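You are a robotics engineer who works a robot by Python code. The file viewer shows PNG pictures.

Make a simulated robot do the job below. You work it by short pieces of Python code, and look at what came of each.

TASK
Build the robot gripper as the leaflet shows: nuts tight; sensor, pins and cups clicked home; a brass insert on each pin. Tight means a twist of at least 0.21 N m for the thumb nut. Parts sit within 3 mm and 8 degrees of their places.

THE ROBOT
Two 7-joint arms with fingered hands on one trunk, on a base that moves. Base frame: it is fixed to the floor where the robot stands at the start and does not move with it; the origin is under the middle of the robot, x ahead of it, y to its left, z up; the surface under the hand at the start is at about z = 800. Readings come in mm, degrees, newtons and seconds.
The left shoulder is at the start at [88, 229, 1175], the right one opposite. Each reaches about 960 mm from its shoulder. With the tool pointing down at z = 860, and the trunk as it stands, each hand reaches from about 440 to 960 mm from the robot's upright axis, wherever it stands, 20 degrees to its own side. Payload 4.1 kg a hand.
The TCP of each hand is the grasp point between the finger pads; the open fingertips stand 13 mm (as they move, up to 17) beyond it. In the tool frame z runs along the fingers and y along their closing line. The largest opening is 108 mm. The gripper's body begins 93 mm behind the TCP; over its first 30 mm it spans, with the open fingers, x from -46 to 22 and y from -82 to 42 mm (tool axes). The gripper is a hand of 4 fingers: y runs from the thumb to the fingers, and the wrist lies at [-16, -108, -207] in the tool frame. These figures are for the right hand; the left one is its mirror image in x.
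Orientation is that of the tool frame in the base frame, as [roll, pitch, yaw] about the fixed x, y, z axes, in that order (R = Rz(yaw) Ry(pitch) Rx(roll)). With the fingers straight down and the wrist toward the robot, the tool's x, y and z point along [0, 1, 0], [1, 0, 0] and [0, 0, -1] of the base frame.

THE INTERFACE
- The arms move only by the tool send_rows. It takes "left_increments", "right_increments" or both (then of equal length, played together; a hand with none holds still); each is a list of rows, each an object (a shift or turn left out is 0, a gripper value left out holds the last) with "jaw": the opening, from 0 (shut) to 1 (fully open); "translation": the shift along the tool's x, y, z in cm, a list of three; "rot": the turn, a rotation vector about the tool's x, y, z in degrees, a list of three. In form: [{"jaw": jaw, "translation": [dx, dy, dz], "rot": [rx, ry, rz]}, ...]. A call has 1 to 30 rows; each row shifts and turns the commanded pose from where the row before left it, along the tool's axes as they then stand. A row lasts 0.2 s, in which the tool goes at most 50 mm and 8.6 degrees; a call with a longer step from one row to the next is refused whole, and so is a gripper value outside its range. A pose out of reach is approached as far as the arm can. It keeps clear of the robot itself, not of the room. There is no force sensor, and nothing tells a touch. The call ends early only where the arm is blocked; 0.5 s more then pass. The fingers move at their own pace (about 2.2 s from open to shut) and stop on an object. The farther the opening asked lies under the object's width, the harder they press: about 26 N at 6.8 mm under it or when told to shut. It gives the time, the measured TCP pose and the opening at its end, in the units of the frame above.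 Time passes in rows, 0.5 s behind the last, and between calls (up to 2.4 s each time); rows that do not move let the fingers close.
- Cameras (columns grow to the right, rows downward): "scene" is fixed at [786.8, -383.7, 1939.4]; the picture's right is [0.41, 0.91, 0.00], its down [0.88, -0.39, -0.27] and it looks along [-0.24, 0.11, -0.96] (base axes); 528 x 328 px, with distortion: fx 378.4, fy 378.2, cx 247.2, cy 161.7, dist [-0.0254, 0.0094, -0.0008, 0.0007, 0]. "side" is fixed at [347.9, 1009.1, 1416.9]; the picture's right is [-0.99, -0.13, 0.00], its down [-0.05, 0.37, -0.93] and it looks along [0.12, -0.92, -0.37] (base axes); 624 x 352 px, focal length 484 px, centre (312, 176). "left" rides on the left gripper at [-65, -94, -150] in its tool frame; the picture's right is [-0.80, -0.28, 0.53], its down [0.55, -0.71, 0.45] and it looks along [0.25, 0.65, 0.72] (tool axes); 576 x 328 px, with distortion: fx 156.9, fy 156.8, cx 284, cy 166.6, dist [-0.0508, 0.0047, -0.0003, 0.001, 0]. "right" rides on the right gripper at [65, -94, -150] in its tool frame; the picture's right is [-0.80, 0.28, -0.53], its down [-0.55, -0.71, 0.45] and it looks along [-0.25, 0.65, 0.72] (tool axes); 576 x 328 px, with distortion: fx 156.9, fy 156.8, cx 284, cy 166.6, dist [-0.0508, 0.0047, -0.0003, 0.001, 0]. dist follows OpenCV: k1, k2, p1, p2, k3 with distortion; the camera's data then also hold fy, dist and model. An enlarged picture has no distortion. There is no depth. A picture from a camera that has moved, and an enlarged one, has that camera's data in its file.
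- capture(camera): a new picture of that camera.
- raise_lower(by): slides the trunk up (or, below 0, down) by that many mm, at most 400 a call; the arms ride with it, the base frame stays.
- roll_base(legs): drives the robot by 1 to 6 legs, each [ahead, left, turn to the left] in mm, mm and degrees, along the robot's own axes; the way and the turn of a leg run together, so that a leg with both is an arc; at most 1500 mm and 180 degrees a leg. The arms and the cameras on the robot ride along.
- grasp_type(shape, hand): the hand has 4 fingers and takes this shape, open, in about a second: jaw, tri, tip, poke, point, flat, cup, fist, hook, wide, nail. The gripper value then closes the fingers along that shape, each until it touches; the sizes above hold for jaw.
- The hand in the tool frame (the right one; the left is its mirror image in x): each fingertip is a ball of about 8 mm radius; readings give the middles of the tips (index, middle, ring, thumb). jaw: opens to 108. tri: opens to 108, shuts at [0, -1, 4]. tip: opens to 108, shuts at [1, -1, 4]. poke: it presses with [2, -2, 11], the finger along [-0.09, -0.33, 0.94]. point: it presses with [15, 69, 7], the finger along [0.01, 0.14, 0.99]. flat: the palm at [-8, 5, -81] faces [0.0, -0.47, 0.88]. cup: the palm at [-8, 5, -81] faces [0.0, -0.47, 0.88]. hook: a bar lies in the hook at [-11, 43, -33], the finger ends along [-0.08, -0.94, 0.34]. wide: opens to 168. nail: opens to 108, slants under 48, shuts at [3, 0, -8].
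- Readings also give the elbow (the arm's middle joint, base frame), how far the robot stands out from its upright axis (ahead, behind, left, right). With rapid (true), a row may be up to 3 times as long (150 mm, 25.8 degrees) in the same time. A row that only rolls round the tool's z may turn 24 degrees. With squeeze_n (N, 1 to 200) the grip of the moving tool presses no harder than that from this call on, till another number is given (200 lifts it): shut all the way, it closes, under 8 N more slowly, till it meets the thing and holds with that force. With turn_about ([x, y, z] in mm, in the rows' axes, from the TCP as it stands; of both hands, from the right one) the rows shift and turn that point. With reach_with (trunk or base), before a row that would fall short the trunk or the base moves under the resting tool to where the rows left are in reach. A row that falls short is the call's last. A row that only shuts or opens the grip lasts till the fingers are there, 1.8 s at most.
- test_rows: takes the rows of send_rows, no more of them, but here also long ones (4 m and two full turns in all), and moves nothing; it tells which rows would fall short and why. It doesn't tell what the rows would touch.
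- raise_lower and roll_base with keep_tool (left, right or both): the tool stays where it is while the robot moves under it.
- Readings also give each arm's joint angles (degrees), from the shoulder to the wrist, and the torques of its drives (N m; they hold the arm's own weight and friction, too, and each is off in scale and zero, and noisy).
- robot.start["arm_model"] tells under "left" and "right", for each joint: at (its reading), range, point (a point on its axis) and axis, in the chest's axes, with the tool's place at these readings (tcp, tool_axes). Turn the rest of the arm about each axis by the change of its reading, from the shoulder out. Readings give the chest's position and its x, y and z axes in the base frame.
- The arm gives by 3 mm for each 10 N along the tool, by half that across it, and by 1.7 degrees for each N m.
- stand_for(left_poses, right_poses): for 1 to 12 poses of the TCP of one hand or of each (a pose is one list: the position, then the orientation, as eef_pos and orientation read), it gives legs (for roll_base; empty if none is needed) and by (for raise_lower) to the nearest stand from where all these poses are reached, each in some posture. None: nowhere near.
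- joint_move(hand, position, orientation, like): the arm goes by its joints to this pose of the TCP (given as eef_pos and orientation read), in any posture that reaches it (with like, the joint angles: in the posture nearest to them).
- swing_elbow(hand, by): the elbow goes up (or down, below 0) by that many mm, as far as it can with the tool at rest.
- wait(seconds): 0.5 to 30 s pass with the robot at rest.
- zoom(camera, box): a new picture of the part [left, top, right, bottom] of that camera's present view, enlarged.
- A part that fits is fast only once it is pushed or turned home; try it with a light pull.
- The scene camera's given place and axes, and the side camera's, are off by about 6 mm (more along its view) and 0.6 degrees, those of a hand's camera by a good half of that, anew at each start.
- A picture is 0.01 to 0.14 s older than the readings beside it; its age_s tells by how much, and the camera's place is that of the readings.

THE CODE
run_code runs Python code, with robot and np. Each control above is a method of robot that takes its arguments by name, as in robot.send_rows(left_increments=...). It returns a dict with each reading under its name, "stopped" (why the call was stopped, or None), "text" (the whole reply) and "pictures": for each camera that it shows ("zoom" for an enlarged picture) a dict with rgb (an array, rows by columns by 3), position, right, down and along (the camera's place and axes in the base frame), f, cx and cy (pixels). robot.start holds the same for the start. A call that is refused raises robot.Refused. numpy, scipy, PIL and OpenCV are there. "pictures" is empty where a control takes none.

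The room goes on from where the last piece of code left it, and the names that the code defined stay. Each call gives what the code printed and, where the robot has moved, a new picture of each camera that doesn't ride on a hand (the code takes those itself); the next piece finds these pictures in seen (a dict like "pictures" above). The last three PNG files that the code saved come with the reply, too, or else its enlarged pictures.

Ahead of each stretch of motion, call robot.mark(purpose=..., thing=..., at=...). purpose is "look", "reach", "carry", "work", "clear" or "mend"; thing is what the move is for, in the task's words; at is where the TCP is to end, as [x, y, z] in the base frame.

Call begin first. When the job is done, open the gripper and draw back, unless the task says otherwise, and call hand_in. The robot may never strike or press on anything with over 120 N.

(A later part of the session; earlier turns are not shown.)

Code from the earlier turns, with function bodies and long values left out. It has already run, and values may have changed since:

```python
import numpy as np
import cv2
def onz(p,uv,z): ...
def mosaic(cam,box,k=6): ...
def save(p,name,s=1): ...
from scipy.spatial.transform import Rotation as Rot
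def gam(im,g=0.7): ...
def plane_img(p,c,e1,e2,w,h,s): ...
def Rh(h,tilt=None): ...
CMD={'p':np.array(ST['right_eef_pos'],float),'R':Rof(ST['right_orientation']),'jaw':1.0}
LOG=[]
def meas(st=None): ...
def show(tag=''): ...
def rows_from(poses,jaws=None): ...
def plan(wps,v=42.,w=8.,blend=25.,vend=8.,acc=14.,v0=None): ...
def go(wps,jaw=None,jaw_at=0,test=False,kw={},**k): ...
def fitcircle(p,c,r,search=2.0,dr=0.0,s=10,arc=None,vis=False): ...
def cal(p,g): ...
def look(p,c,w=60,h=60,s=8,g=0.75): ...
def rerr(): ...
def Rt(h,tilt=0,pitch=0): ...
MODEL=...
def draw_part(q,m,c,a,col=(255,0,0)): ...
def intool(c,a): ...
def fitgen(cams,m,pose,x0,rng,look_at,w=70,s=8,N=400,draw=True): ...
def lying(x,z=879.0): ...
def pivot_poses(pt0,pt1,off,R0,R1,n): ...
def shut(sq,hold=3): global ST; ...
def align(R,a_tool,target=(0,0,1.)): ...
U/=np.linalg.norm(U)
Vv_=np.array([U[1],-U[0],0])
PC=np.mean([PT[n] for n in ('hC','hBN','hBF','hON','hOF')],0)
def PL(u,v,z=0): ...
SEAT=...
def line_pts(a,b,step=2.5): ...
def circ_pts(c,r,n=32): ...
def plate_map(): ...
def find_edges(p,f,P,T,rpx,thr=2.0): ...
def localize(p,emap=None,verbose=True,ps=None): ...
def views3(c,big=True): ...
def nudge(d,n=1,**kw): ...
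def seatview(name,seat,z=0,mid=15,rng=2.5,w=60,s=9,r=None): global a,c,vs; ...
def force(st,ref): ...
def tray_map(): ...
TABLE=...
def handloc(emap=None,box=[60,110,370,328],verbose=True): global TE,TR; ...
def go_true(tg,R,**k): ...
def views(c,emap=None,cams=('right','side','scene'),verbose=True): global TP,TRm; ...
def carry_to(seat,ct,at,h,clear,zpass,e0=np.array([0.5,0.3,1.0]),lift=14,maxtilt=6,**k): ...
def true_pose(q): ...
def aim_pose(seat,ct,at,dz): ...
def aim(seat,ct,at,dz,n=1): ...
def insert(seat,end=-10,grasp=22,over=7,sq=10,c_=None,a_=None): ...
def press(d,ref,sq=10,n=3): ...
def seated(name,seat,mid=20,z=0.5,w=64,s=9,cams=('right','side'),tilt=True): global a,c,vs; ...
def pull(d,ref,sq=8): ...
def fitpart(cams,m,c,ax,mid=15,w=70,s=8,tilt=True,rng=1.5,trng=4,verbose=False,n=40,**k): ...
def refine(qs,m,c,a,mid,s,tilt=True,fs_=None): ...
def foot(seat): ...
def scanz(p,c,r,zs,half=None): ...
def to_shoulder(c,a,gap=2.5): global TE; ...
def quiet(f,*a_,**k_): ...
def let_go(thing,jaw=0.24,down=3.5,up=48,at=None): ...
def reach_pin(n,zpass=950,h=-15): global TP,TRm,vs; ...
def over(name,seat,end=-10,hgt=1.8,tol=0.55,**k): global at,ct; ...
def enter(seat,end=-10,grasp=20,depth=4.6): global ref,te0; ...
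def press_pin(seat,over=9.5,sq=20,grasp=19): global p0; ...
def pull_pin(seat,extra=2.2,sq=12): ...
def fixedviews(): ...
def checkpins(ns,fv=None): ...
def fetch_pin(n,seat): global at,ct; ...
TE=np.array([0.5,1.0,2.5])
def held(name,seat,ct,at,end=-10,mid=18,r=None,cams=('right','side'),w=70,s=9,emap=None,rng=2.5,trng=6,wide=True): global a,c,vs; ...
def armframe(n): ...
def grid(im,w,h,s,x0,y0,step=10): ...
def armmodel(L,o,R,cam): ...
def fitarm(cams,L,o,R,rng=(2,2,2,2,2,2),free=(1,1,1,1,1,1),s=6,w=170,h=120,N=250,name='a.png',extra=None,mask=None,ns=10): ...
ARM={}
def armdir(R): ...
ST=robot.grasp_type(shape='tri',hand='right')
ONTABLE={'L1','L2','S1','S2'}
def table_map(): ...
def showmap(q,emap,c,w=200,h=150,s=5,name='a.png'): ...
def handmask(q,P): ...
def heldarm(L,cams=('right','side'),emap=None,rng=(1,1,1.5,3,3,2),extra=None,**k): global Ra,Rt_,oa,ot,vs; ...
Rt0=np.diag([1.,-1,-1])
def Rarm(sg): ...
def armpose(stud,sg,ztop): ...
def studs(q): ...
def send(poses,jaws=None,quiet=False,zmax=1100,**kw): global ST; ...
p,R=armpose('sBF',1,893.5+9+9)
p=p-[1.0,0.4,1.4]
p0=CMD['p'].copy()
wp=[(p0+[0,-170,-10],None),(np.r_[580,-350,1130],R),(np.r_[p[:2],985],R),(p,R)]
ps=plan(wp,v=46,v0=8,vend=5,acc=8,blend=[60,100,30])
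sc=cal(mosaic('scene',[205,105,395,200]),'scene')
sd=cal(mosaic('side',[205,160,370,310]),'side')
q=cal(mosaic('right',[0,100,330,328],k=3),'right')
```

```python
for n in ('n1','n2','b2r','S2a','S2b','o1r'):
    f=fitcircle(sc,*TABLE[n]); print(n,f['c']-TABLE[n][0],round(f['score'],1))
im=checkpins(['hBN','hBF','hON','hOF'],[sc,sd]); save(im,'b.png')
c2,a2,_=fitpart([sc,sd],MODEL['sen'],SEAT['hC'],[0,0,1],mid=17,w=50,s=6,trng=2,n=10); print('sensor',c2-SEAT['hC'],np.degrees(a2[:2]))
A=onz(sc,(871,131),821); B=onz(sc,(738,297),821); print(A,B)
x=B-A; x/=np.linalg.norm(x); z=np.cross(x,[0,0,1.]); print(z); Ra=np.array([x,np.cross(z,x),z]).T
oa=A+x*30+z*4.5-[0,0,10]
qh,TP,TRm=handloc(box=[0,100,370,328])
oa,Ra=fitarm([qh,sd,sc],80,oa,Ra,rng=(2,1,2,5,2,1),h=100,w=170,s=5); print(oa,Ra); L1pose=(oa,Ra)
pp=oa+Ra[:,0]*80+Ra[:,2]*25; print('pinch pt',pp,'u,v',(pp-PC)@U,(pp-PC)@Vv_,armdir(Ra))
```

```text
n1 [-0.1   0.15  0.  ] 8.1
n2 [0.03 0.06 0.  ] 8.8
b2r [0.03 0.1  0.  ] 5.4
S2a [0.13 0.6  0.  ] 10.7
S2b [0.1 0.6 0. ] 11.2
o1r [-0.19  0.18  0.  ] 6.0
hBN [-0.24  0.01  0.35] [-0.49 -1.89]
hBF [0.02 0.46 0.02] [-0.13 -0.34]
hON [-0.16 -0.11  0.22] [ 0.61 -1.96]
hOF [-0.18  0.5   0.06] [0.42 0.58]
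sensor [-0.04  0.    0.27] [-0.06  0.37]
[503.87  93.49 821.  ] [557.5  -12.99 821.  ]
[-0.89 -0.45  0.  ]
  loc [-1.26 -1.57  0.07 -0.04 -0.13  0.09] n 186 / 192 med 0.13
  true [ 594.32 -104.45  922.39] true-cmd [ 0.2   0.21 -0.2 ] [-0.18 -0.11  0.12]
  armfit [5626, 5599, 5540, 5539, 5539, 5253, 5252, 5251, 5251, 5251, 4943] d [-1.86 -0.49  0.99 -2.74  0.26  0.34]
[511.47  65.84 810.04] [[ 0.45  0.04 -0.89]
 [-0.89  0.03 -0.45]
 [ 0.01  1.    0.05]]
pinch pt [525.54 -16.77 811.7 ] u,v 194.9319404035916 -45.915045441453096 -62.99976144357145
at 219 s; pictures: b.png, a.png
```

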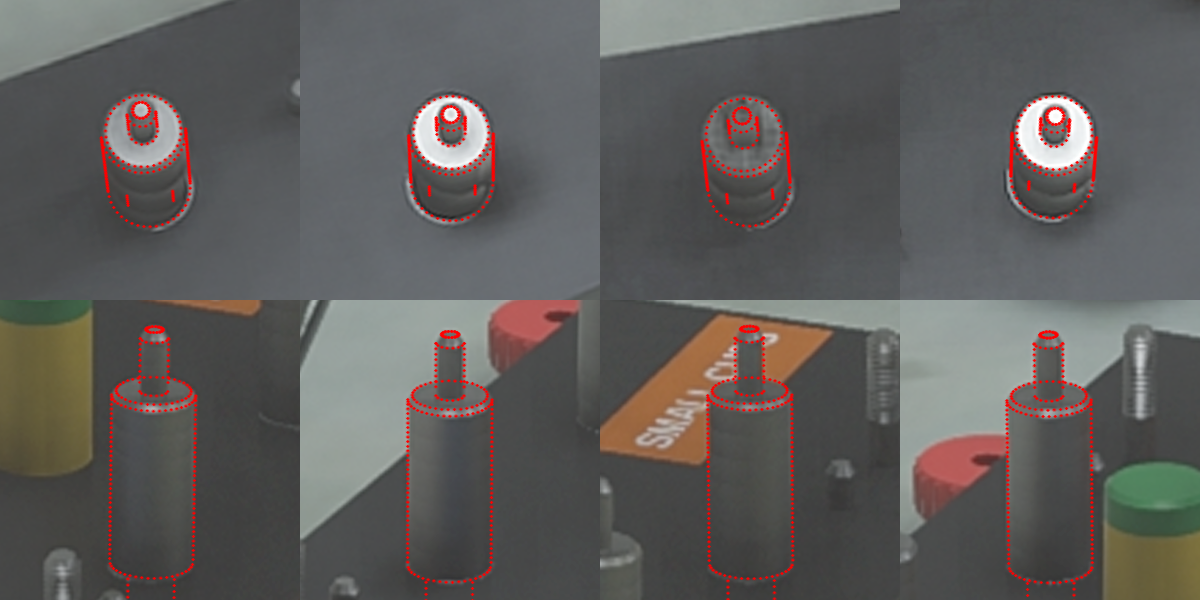

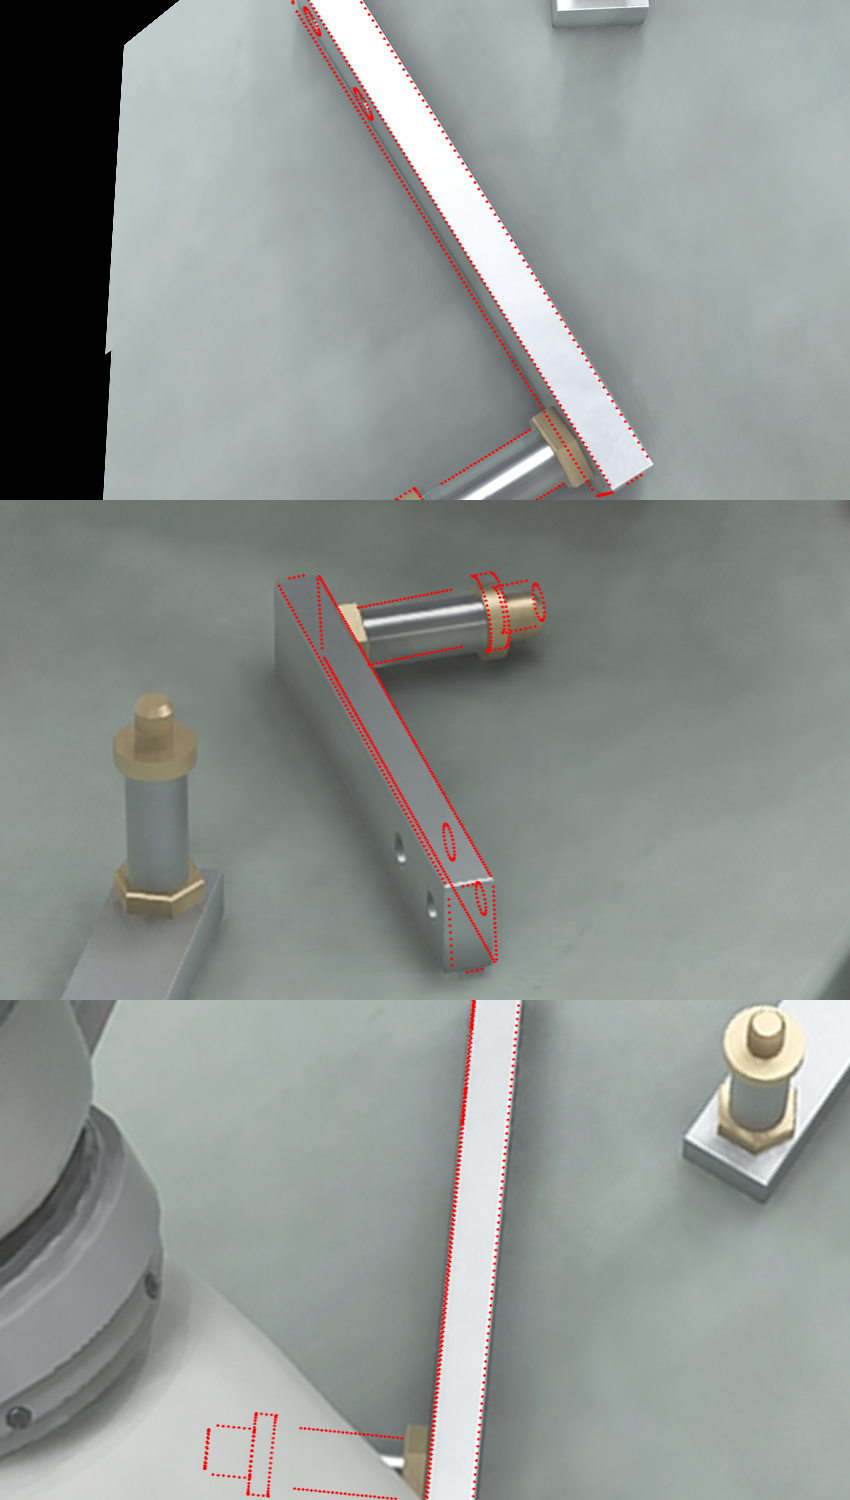

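```python
best=[]
for roll in (0,-3.6):
    oa,Ra=L1pose; x=Ra[:,0].copy(); x[2]=0; x/=np.linalg.norm(x); z=np.cross(x,[0,0,1.]); z=z*np.cos(np.radians(roll))+np.array([0,0,np.sin(np.radians(roll))]); Ra=np.array([x,np.cross(z,x),z]).T
    o2,R2=fitarm([qh,sd],80,np.r_[oa[:2],810.8],Ra,rng=(1.5,.3,1,0,1,0),free=(1,1,1,0,1,0),h=170,w=120,s=5,name='r%d.png'%abs(roll)); print(roll,o2,armdir(R2)); best.append((o2,R2))
print([ (j['range']) for j in robot.start['arm_model']['right']['joints']] if 'joints' in robot.start['arm_model']['right'] else robot.start['arm_model']['right'])
```

```text
armfit [3926, 3925, 3924, 3924, 3923, 3923, 3923, 3923, 3923, 3922, 3922] d [ 0.02 -0.83 -0.56  0.   -0.29  0.  ]
0 [512.13  66.11 809.97] -63.287739783776026
  armfit [3776, 3776, 3775, 3775, 3774, 3774, 3774, 3774, 3774, 3774, 3774] d [ 0.1  -0.34 -1.14  0.   -0.22  0.  ]
-3.6 [512.67  66.31 810.54] -63.216364433332394
{'at': [-3.21, 85.94, 41.21, 130.73, 88.68, -92.42, 37.26], 'range': [[-66.0, 170.0], [-23.0, 147.0], [-147.0, 147.0], [2.0, 144.0], [-164.0, 164.0], [-115.0, 115.0], [-172.0, 172.0]], 'point': [[66.3, -163.0, 0.9], [65.1, -236.6, 1.1], [62.8, -351.2, -6.7], [82.1, -620.3, -5.5], [161.9, -581.3, 59.9], [329.5, -496.8, 199.2], [362.8, -497.0, 155.4]], 'axis': [[-0.001, -0.9547, 0.2977], [-0.9986, 0.0167, 0.0503], [-0.0201, -0.9975, -0.0681], [-0.621, -0.0409, 0.7827], [0.6069, 0.6069, 0.5132], [0.4816, -0.7945, 0.37], [0.6061, -0.003, -0.7954]], 'slides': [False, False, False, False, False, False, False], 'tcp': [438.8, -481.4, -7.2], 'tool_axes': [[0.0, 1.0, -0.0038], [1.0, 0.0, 0.0054], [0.0054, -0.0038, -1.0]]}
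at 219 s; pictures: r0.png, r3.png
```

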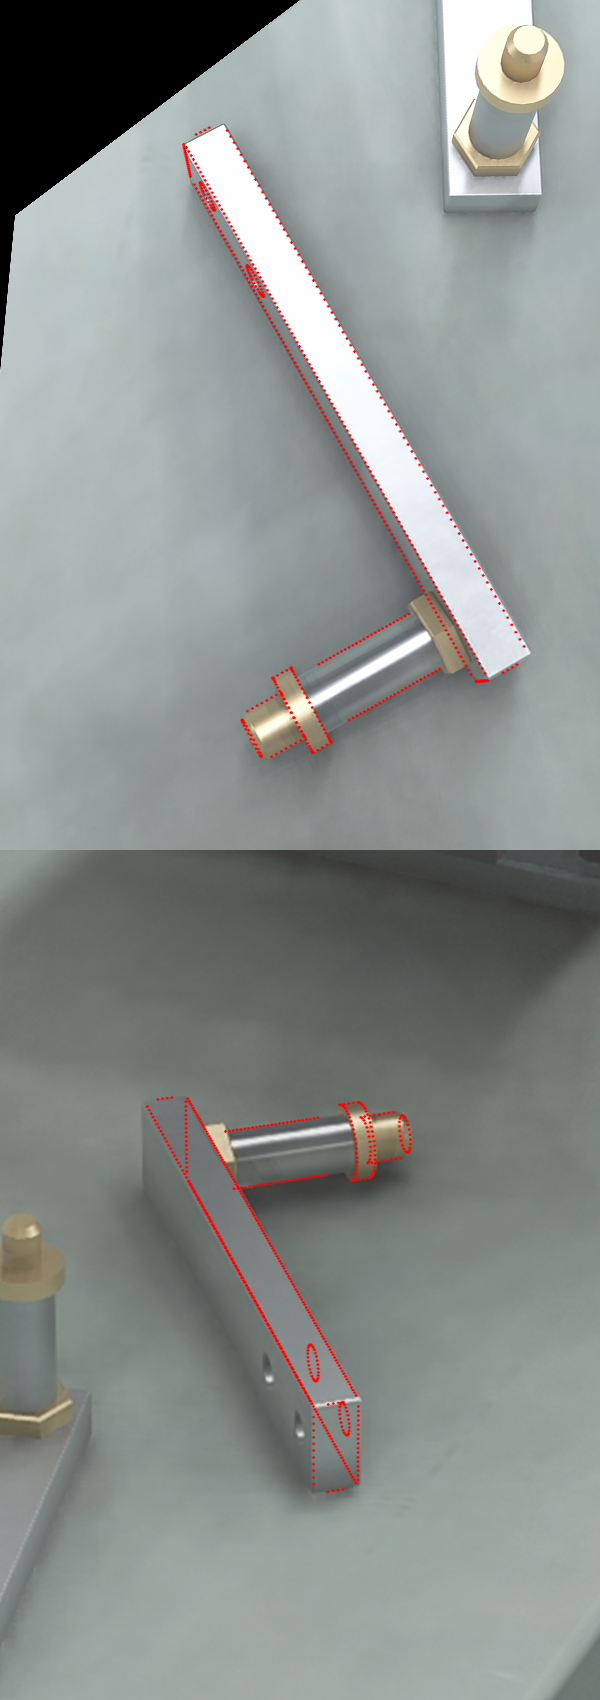

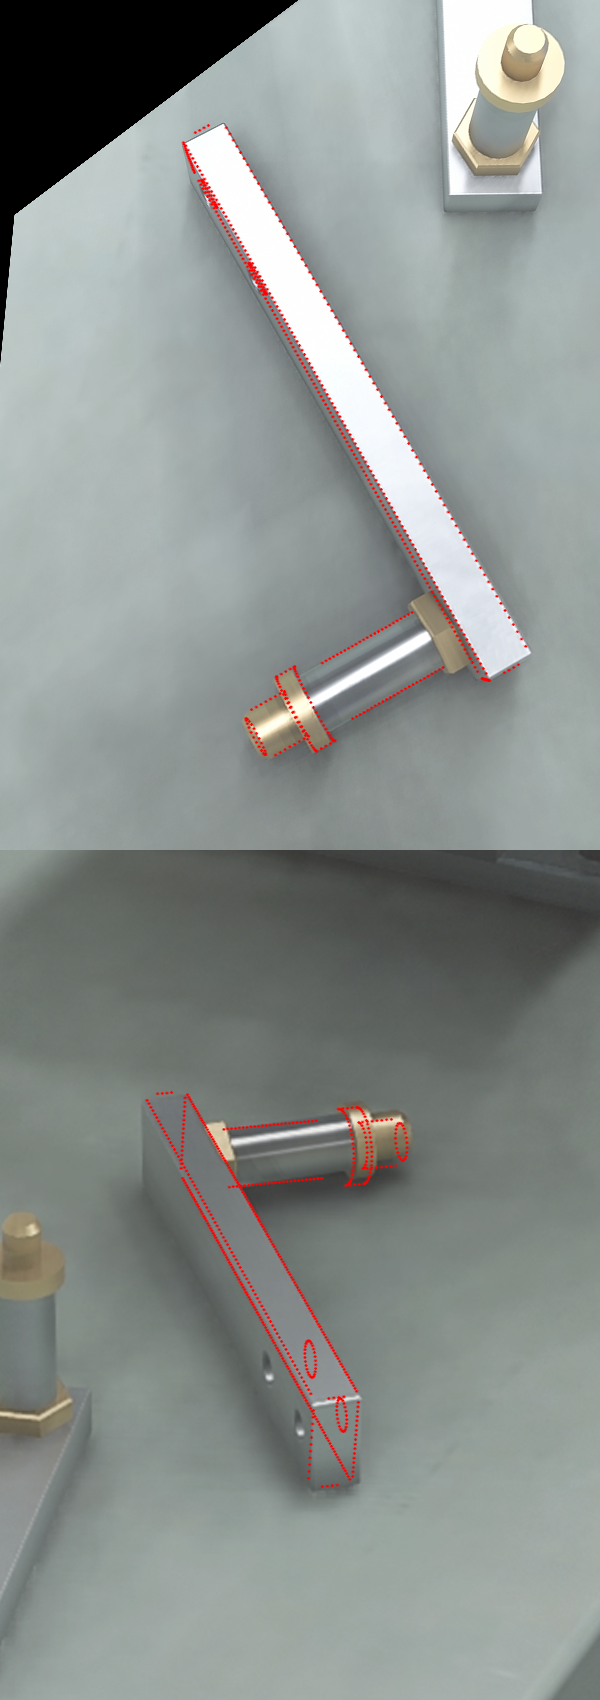

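```python
oa,Ra=best[0]; L1pose=(oa.copy(),Ra.copy()); h=armdir(Ra); pp=oa+Ra[:,0]*80+Ra[:,2]*24; print(pp,h)
R=Rh(h); tg=np.r_[pp[:2],813.4]-R@[0.5,-1,0]
def tpath(wps,**k):
    ps=plan(wps,**k); i=np.linspace(0,len(ps)-1,min(30,len(ps))).round().astype(int)
    print(len(ps),robot.test_rows(right_increments=rows_from([ps[j] for j in i]))['text'][:420]); return ps
def tposes(ps): print(robot.test_rows(right_increments=rows_from(ps))['text'][:420])
base=[(np.r_[tg[:2],915],R),(tg,R)]
tposes(base)
tposes(base+[(tg+[0,0,110],R),(PL(165,-40,70),Rh(5)),(PL(165,-40,70),Rh(75)),(PL(165,-40,38),Rh(75))])
tposes(base+[(tg+[0,0,110],R),(PL(165,40,70),Rh(5)),(PL(165,40,70),Rh(75)),(PL(165,40,38),Rh(75))])
tposes(base+[(tg+[0,0,110],R),(PL(185,-60,70),Rt(0,10)),(PL(185,-60,70),Rt(50,50)),(PL(165,-40,70),Rt(75,90)),(PL(165,-40,33),Rt(75,90))])
print(Rt(75,90))
```

```text
[526.66 -16.14 809.97] -63.287739783776026
every row is in reach
right fingertips at the last pose, as now bent (base frame): [[537.0, -16.0, 807.0], [519.0, -22.0, 809.0], [500.0, -23.0, 875.0], [527.0, -12.0, 809.0]]
every row is in reach
right fingertips at the last pose, as now bent (base frame): [[516.0, -40.0, 902.0], [534.0, -48.0, 904.0], [548.0, -60.0, 970.0], [521.0, -50.0, 904.0]]
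every row is in reach
right fingertips at the last pose, as now bent (base frame): [[594.0, -61.0, 902.0], [611.0, -69.0, 904.0], [625.0, -81.0, 970.0], [598.0, -71.0, 904.0]]
every row is in reach
right fingertips at the last pose, as now bent (base frame): [[530.0, -44.0, 893.0], [527.0, -46.0, 912.0], [461.0, -37.0, 929.0], [526.0, -51.0, 900.0]]
[[-0.    0.26  0.97]
 [ 0.    0.97 -0.26]
 [-1.    0.   -0.  ]]
at 219 s; pictures: scene, side
```

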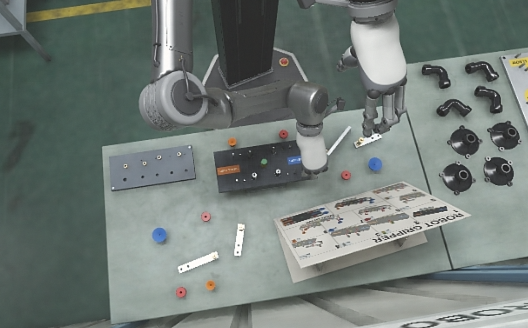

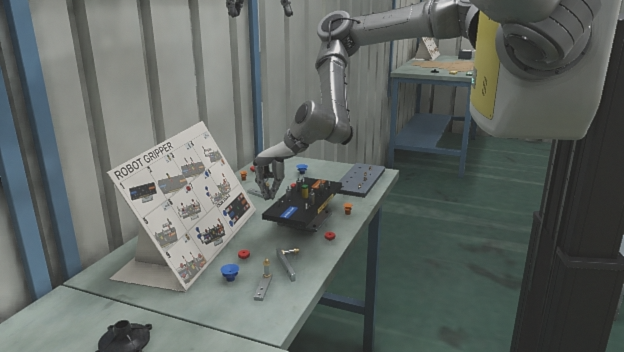

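```python
robot.mark(purpose="mend",thing="long arm",at=[float(v) for v in tg])
ST=robot.grasp_type(shape='tip',hand='right'); CMD['jaw']=1
e0=np.array([0.2,0.2,-0.2])
go([(np.r_[tg[:2],925]-e0,R),(np.r_[tg[:2],856]-e0,R)],jaw=0.22,v=26,w=7,v0=6,vend=5,acc=8,blend=18)
print(ST['right_fingertips'],ST['right_joint angles'],ST['right_elbow'])
ARM['L1']=L1pose; ONTABLE.add('L1')
def both_map():
    a_,b_=plate_map(),table_map(); return np.vstack([a_[0],b_[0]]),np.vstack([a_[1],b_[1]])
q,TP,TRm=handloc(both_map()); showmap(q,both_map(),pp+[0,0,20],name='b.png')
save(mosaic('side',[235,150,345,290])['rgb'],'a.png')
```

```text
t 223.9 pos [525.2 -18.4 854.8] h -63.0 err [-1.26 -0.95 -1.4 ] rerr [-0.09 -0.27  0.29] w 25.3 stopped None
[[0.3, 18.5, 4.4], [-9.2, -4.0, -50.9], [-26.6, -7.9, -59.7], [-0.3, -19.7, 3.7]] [64.7, 16.2, -98.1, 97.9, 50.8, -105.8, 165.9] [433.0, -249.6, 1185.6]
  loc [ 0.58  0.09  0.51 -0.06 -0.05 -0.07] n 474 / 762 med 0.76
  true [526.83 -18.6  856.13] true-cmd [ 0.37 -1.15 -0.07] [-0.11 -0.31  0.12]
at 224 s; pictures: scene, side, b.png, a.png
```

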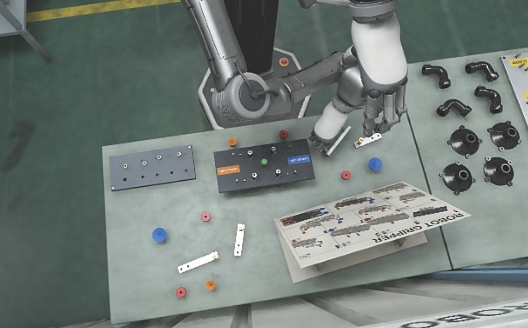

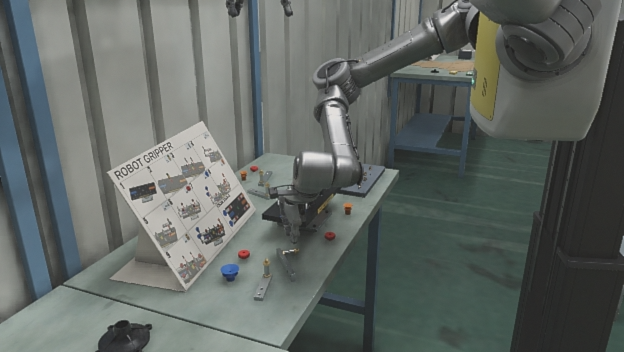

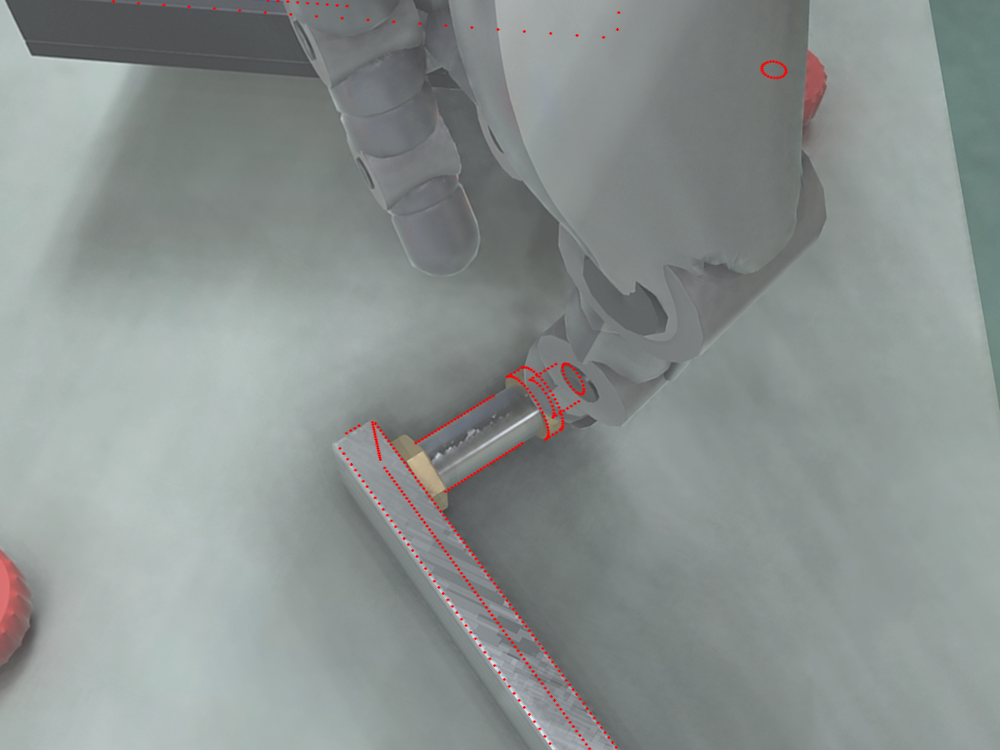

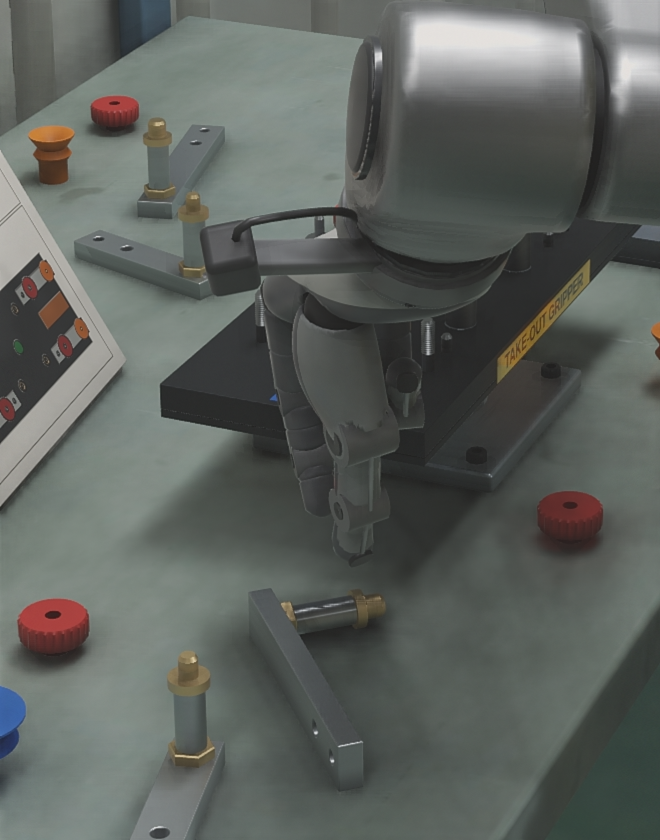

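```python
s2=cal(mosaic('scene',[290,110,360,175]),'scene')
im=gam(plane_img(s2,PL(170,-40,35),U,Vv_,130,130,7),0.7).copy()
cv2.line(im,(int((142-170+65)*7),0),(int((142-170+65)*7),909),(255,0,0),1)
save(im,'a.png')
```

```text
at 224 s; pictures: a.png
```

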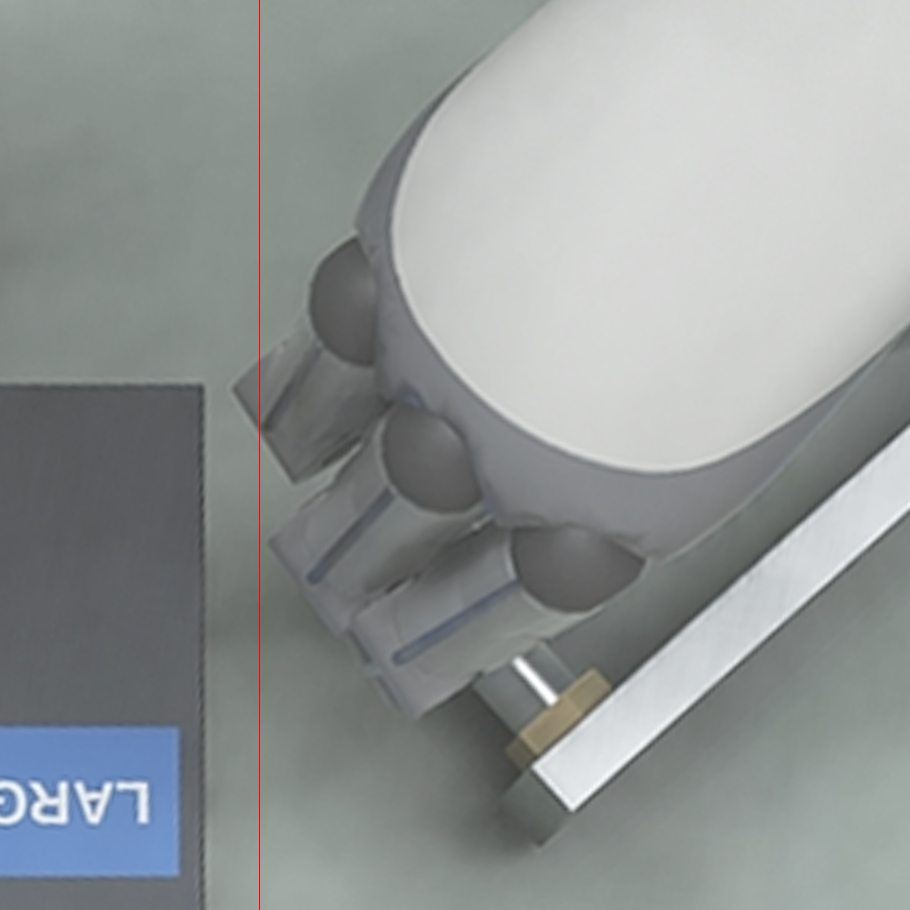

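```python
R=Rt(h,20); tg=np.r_[pp[:2],810.2]-R@[0.3,-0.6,4.2]
for z in (-40,-50,-60): w_=tg+R@[-37,42,z]; print(z,(w_-PC)@U,(w_-PC)@Vv_,w_[2])
robot.mark(purpose="mend",thing="long arm",at=[float(v) for v in tg])
go([(tg-TE+[0,0,26],R),(tg-TE+[0,0,6],R)],v=14,w=6,v0=5,vend=4,acc=5,blend=8); ref=ST
print(ST['right_joint angles'],ST['right_elbow'])
q,TP,TRm=handloc(both_map()); print('post in tool',TRm.T@(pp-TP),'ball-post',TP+TRm@[0.3,-0.6,4.2]-pp)
o2,R2=fitarm([q],80,*L1pose,rng=(1,.3,1,0,1,0),free=(1,1,1,0,1,0),h=130,w=130,s=6,N=60,ns=3); print(o2-L1pose[0])
```

```text
-40 150.77871883735773 -31.50976871223363 864.4917651847846
-50 153.05601263655754 -28.957963312878597 873.8886913926438
-60 155.33330643575735 -26.40615791352368 883.2856176005029
 t 225.7 pos [527.6 -14.7 818.6] h -63.2 err [ 0.01  0.31 -1.72] rerr [-0.08 -0.26  0.06] w 25.3 stopped None
[64.6, 6.3, -97.0, 74.8, 63.7, -106.2, 145.7] [421.2, -184.0, 1168.6]
  loc [ 0.44 -0.51  0.91  0.11 -0.18  0.1 ] n 408 / 591 med 0.55
  true [527.66 -15.97 818.74] true-cmd [ 0.07 -0.97 -1.58] [-0.23 -0.04 -0.06]
post in tool [ 2.1  -0.33  8.57] ball-post [-0.3   0.17  4.73]
  armfit [1714, 1713, 1713, 1710] d [-0.78  1.02 -0.78  0.    0.09 -0.  ]
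[0.3  1.03 1.02]
at 226 s; pictures: scene, side, a.png
```

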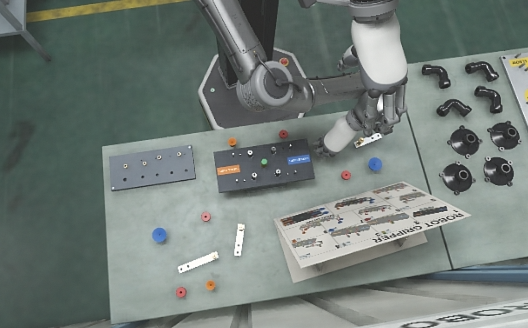

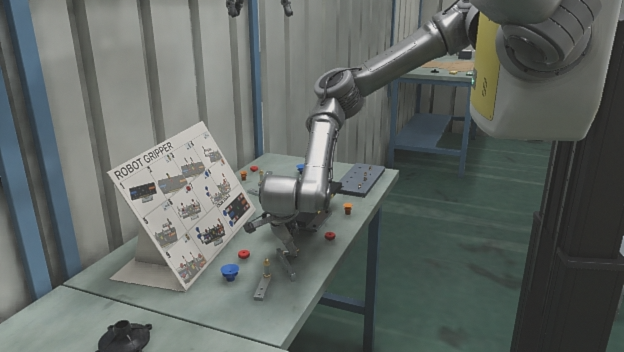

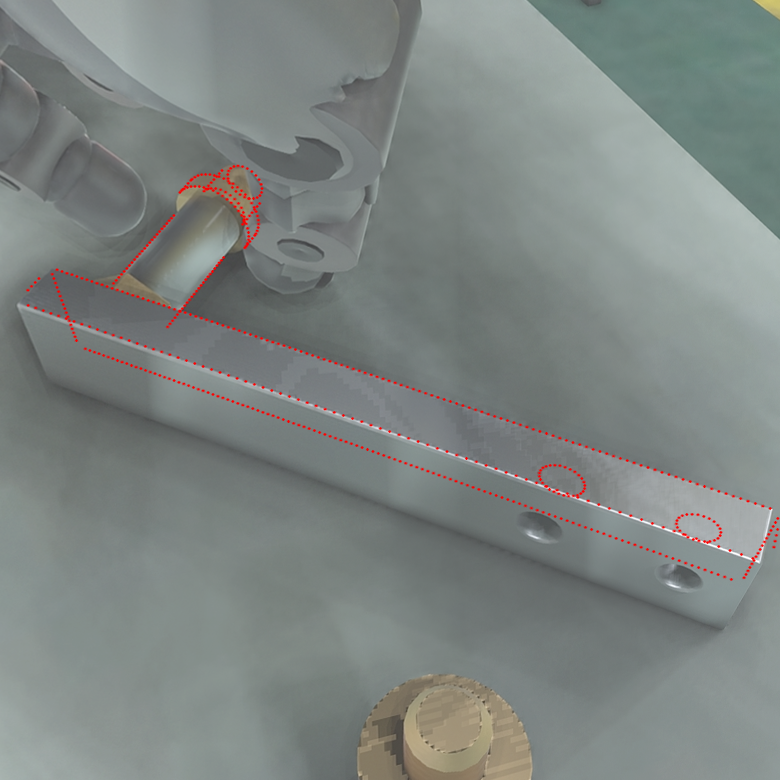

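```python
nudge([0.3,0.2,-4.8],n=2,quiet=True); print(force(ST,ref))
shut(2,3); print(force(ST,ref))
oa,Ra=L1pose; tipd=Ra[:,2].copy(); up=np.array([0,0,1.])
def arc(th): t=np.radians(th); return tipd*(33*np.cos(t)-10*np.sin(t))+up*(33*np.sin(t)+10*np.cos(t))
pa0=CMD['p'].copy(); Rg=CMD['R']
send([(pa0+arc(t)-arc(0),Rg) for t in (5,11,17)])
print(ST['right_fingertips'])
q,TP,TRm=handloc(both_map()); sd=cal(mosaic('side',[255,225,320,300]),'side')
save(np.hstack([look(q,pp+[-10,30,10],130,110,6)['rgb'],look(sd,pp+[-10,30,10],110,110,6)['rgb']]),'a.png')
```

```text
[-0.08  0.76  0.5 ]
shut t 228.0 pos [528.1 -14.3 813.6] h -63.3 err [ 0.21  0.51 -1.92] rerr [ 0.05 -0.31  0.02] w 10.1 stopped None
  tips [[1.8, 11.8, 4.0], [-8.9, -3.4, -53.7], [-26.7, -7.2, -63.2], [0.8, -16.1, 3.7]]
[-0.53  0.42 -0.99]
 t 229.0 pos [532.2 -13.4 824.8] h -63.3 err [ 0.41 -0.56  0.07] rerr [ 0.05 -0.31  0.02] w 10.1 stopped None
[[0.6, 10.0, 3.2], [-8.2, -4.3, -55.1], [-26.7, -7.2, -63.2], [0.8, -16.1, 3.7]]
  loc [ 0.33 -0.04  0.17  0.16 -0.06  0.24] n 302 / 536 med 0.93
  true [531.39 -14.68 823.99] true-cmd [-0.4  -1.84 -0.74] [-0.03 -0.08  0.04]
at 229 s; pictures: scene, side, a.png
```

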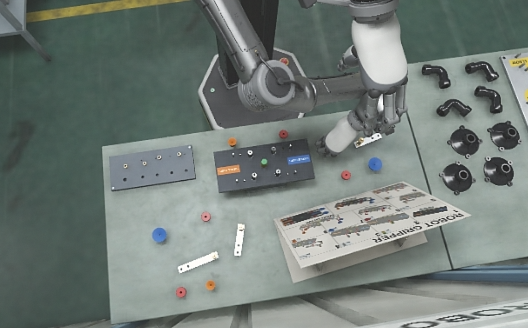

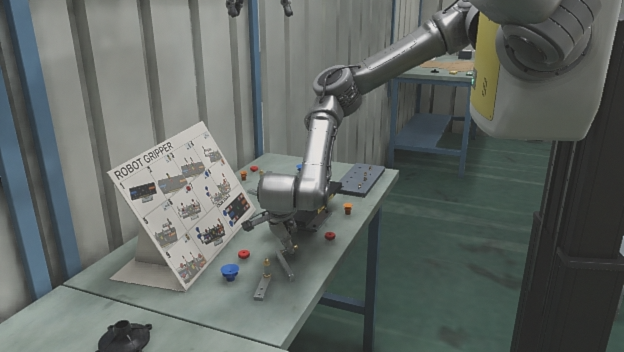

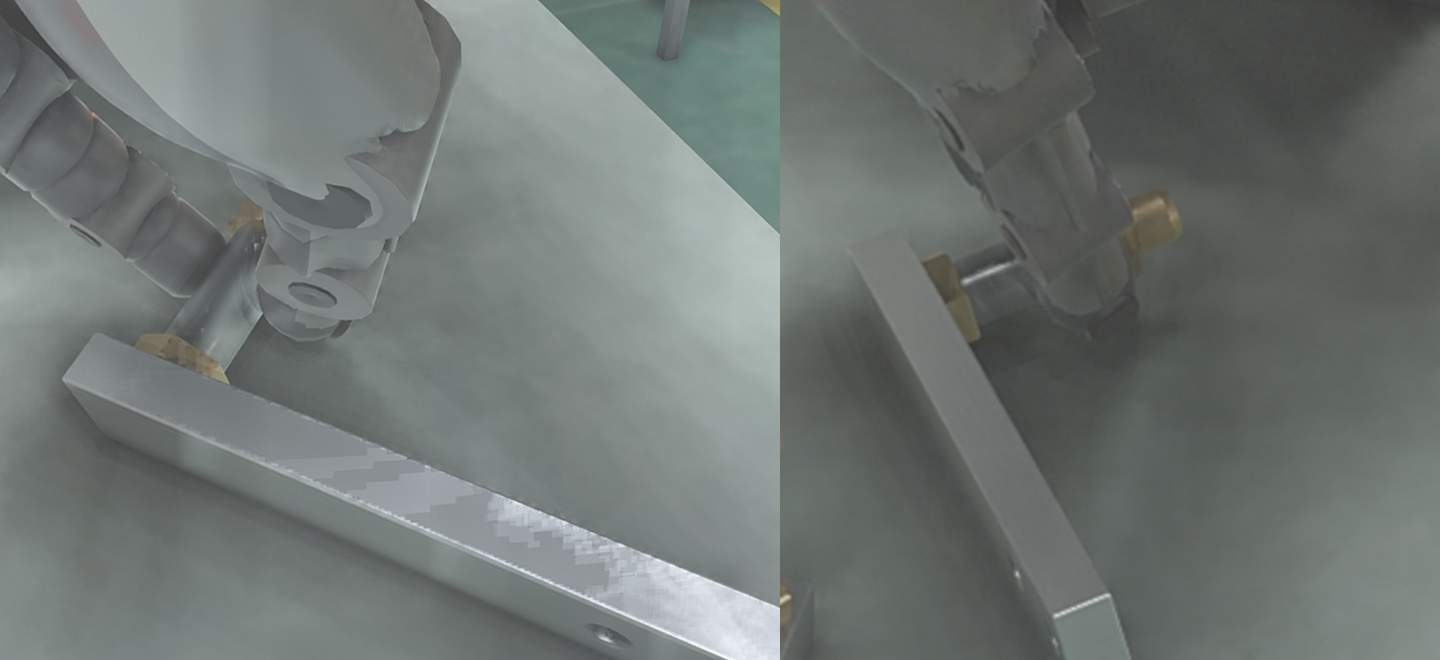

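```python
send([(pa0+arc(t)-arc(0),Rg) for t in (24,33,43,53,63,72,80,86,90)])
print(ST['right_fingertips'],ST['right_joint angles'])
ONTABLE.discard('L1')
vs=views(pp+[30,40,10],both_map(),('right','side','scene'))
x=Ra[:,0].copy(); x[2]=0; x/=np.linalg.norm(x); R1=np.array([x,np.cross(up,x),up]).T; o1=np.r_[(L1pose[0]-tipd*19)[:2],809.8]
o1,R1=fitarm(vs,80,o1,R1,rng=(2,3,0.5,5,1,3),h=120,w=130,s=5,N=400); print(o1,R1)
print('post in tool',TRm.T@(o1+R1[:,0]*80+R1[:,2]*24-TP))
```

```text
t 231.3 pos [566.4   4.  837.9] h -63.4 err [ 0.1  -0.52 -0.62] rerr [-0.16 -0.31 -0.11] w 10.1 stopped None
[[0.6, 10.0, 3.2], [-8.2, -4.3, -55.1], [-26.7, -7.2, -63.2], [-0.1, -13.7, 2.6]] [68.1, 2.3, -96.2, 64.8, 65.6, -104.7, 139.2]
  loc [ 0.51  0.86  1.32  0.04  0.06 -0.09] n 437 / 710 med 0.71
  true [566.45   2.84 838.05] true-cmd [ 0.15 -1.68 -0.47] [-0.07 -0.35 -0.07]
  armfit [3596, 3572, 3568, 3564, 3564, 3432, 3413, 3413, 3410, 3362, 3344] d [-1.59 -0.68  1.63  7.88 -0.06  2.24]
[527.45  75.59 811.37] [[ 0.48  0.87 -0.12]
 [-0.88  0.48 -0.06]
 [ 0.    0.14  0.99]]
post in tool [-1.3  -2.54  3.24]
at 231 s; pictures: scene, side, a.png
```

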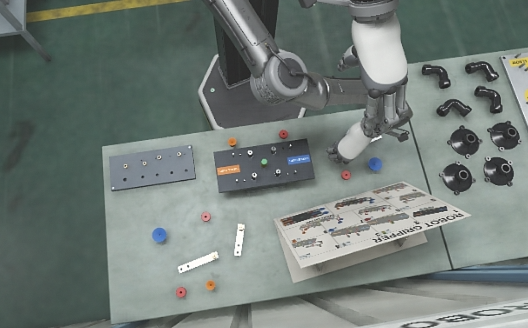

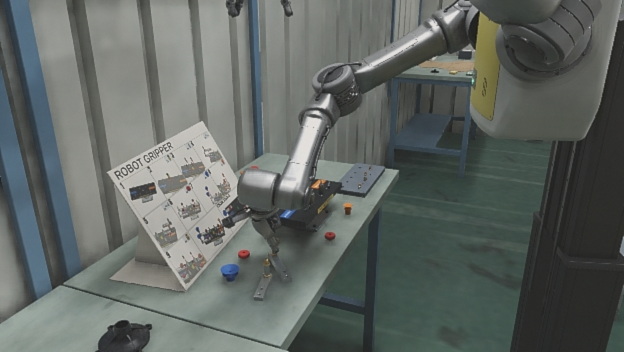

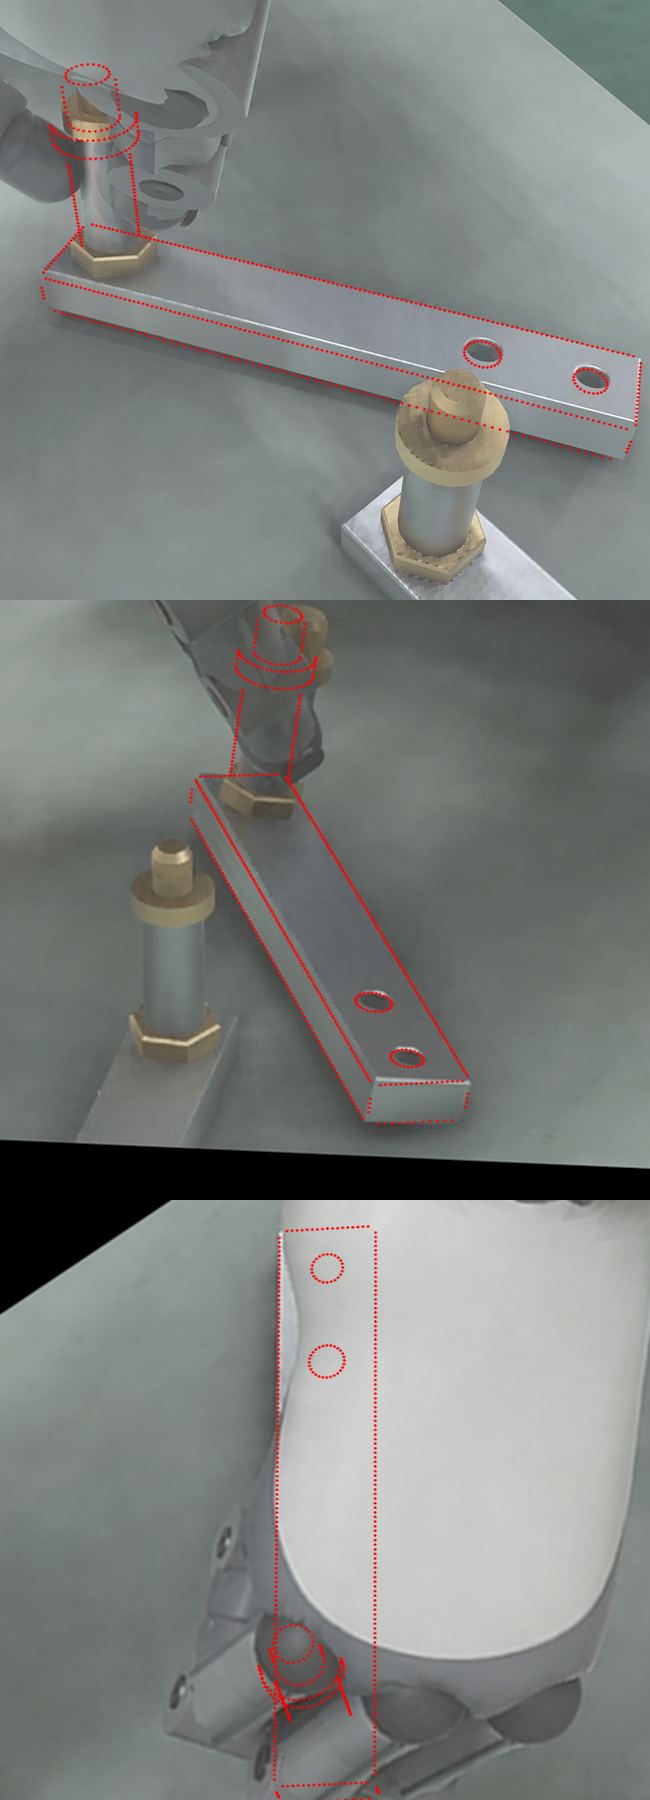

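```python
send([(CMD['p'],CMD['R'])]*2,[0.22,None],quiet=True); print(ST['right_fingertips'])
vs=views(pp+[30,40,10],both_map(),('right','side'))
x=R1[:,0].copy(); x[2]=0; x/=np.linalg.norm(x); R1=np.array([x,np.cross(up,x),up]).T; o1=np.r_[(o1-tipd*1.5)[:2],809.8]
o1,R1=fitarm(vs,80,o1,R1,rng=(2,3,0.5,3,1,3),h=120,w=150,s=5,N=400); print(o1,R1)
print('post in tool',TRm.T@(o1+R1[:,0]*80+R1[:,2]*24-TP))
```

```text
[[-0.4, 18.8, 5.0], [-9.3, -4.6, -50.8], [-27.3, -6.5, -60.4], [-1.4, -19.9, 2.7]]
  loc [ 0.58  0.87  1.35  0.02  0.07 -0.1 ] n 427 / 702 med 0.77
  true [566.4    2.62 837.9 ] true-cmd [ 0.1  -1.91 -0.62] [-0.05 -0.39 -0.06]
  armfit [3611, 3611, 3610, 3610, 3610, 3610, 3609, 3609, 3609, 3609, 2290] d [ 0.25 -2.1   0.44  0.66  0.03 -3.58]
[528.86  75.94 810.27] [[ 0.43  0.9  -0.01]
 [-0.9   0.43 -0.01]
 [-0.    0.01  1.  ]]
post in tool [-1.34 -2.4   4.4 ]
at 233 s; pictures: scene, side, a.png
```

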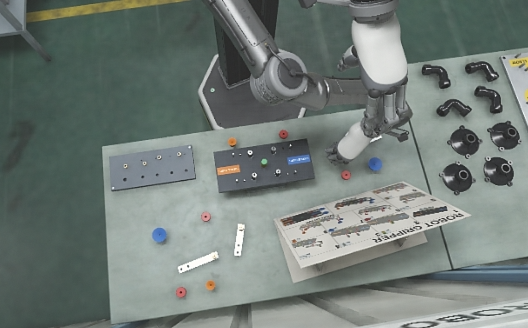

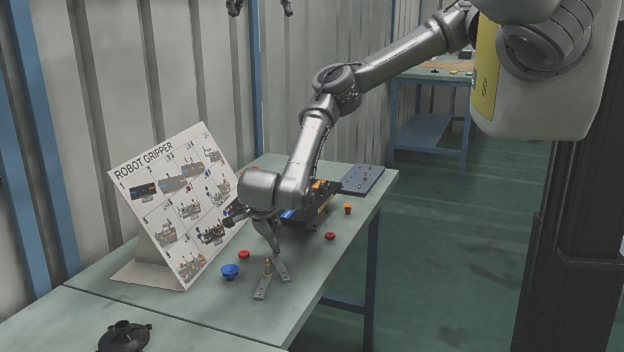

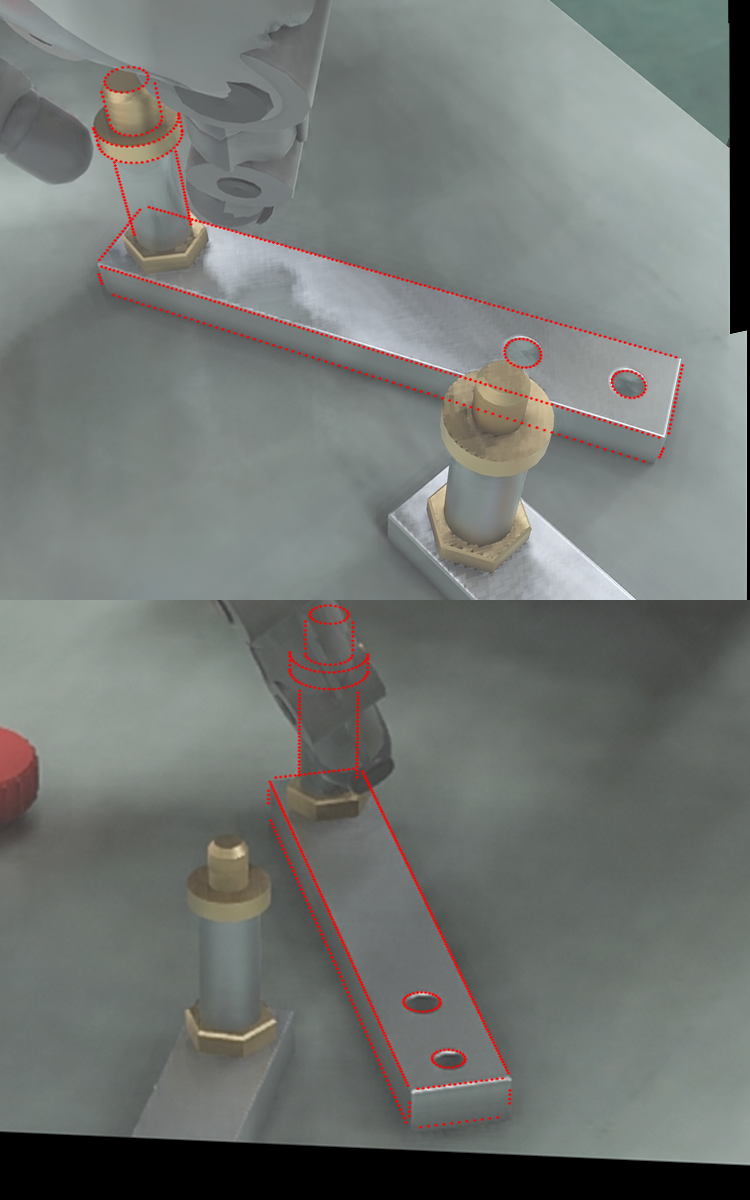

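```python
pa=o1+R1[:,0]*80+R1[:,2]*24.5; d=pa-(TP+TRm@[0.3,-1.8,3.8]); print(d)
robot.mark(purpose="reach",thing="long arm",at=[float(v) for v in TP+d])
nudge(d,quiet=True); shut(13,6)
ot,Rt_=TRm.T@(o1-TP-d),TRm.T@R1; Rt0=Rt_.copy()
def handmask(q,P): return np.ones(len(P),bool)
robot.mark(purpose="carry",thing="long arm",at=[float(v) for v in PL(165,40,37)])
go([(CMD['p']+[0,0,14],None)],v=8,v0=3,acc=3,vend=5); print(ST['right_fingertips'])
heldarm(80,('right','side'),both_map(),h=120,w=150,s=5,rng=(1,2,2,4,3,3))
print('post in tool',ot+Rt_@[80,0,24.5])
```

```text
[-1.83 -0.25  0.48]
shut t 235.8 pos [565.    4.3 836.9] h -63.3 err [ 0.53  0.03 -2.1 ] rerr [-0.16 -0.53  0.02] w 6.4 stopped None
  tips [[1.2, 9.7, 3.4], [-8.5, -2.4, -63.2], [-27.2, -5.0, -70.8], [-0.2, -13.2, 3.1]]
 t 236.9 pos [565.6   3.3 851.3] h -63.3 err [ 1.13 -0.97 -1.7 ] rerr [ 0.   -0.   -0.01] w 6.4 stopped None
[[1.2, 9.7, 3.4], [-8.5, -2.4, -63.2], [-27.2, -5.0, -70.8], [-0.2, -13.2, 3.1]]
  loc [ 0.7  -0.41  0.94  0.04  0.08 -0.16] n 489 / 763 med 0.78
  true [564.97   2.59 852.33] true-cmd [ 0.5  -1.68 -0.67] [ 0.04 -0.18 -0.01]
  armfit [3382, 3378, 3378, 3378, 3378, 3377, 3377, 3376, 3375, 3375, 3364] d [ 0.29 -1.96  0.21  0.61  0.49  0.18]
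  in tool [  8.35 -81.69  26.06] [ 0.39  0.62 -0.34] | hole [527.39  75.11 824.92] dir -64.40 up [-0.7  -1.13]
post in tool [-1.5 -1.4  4.7]
at 237 s; pictures: scene, side, a.png
```

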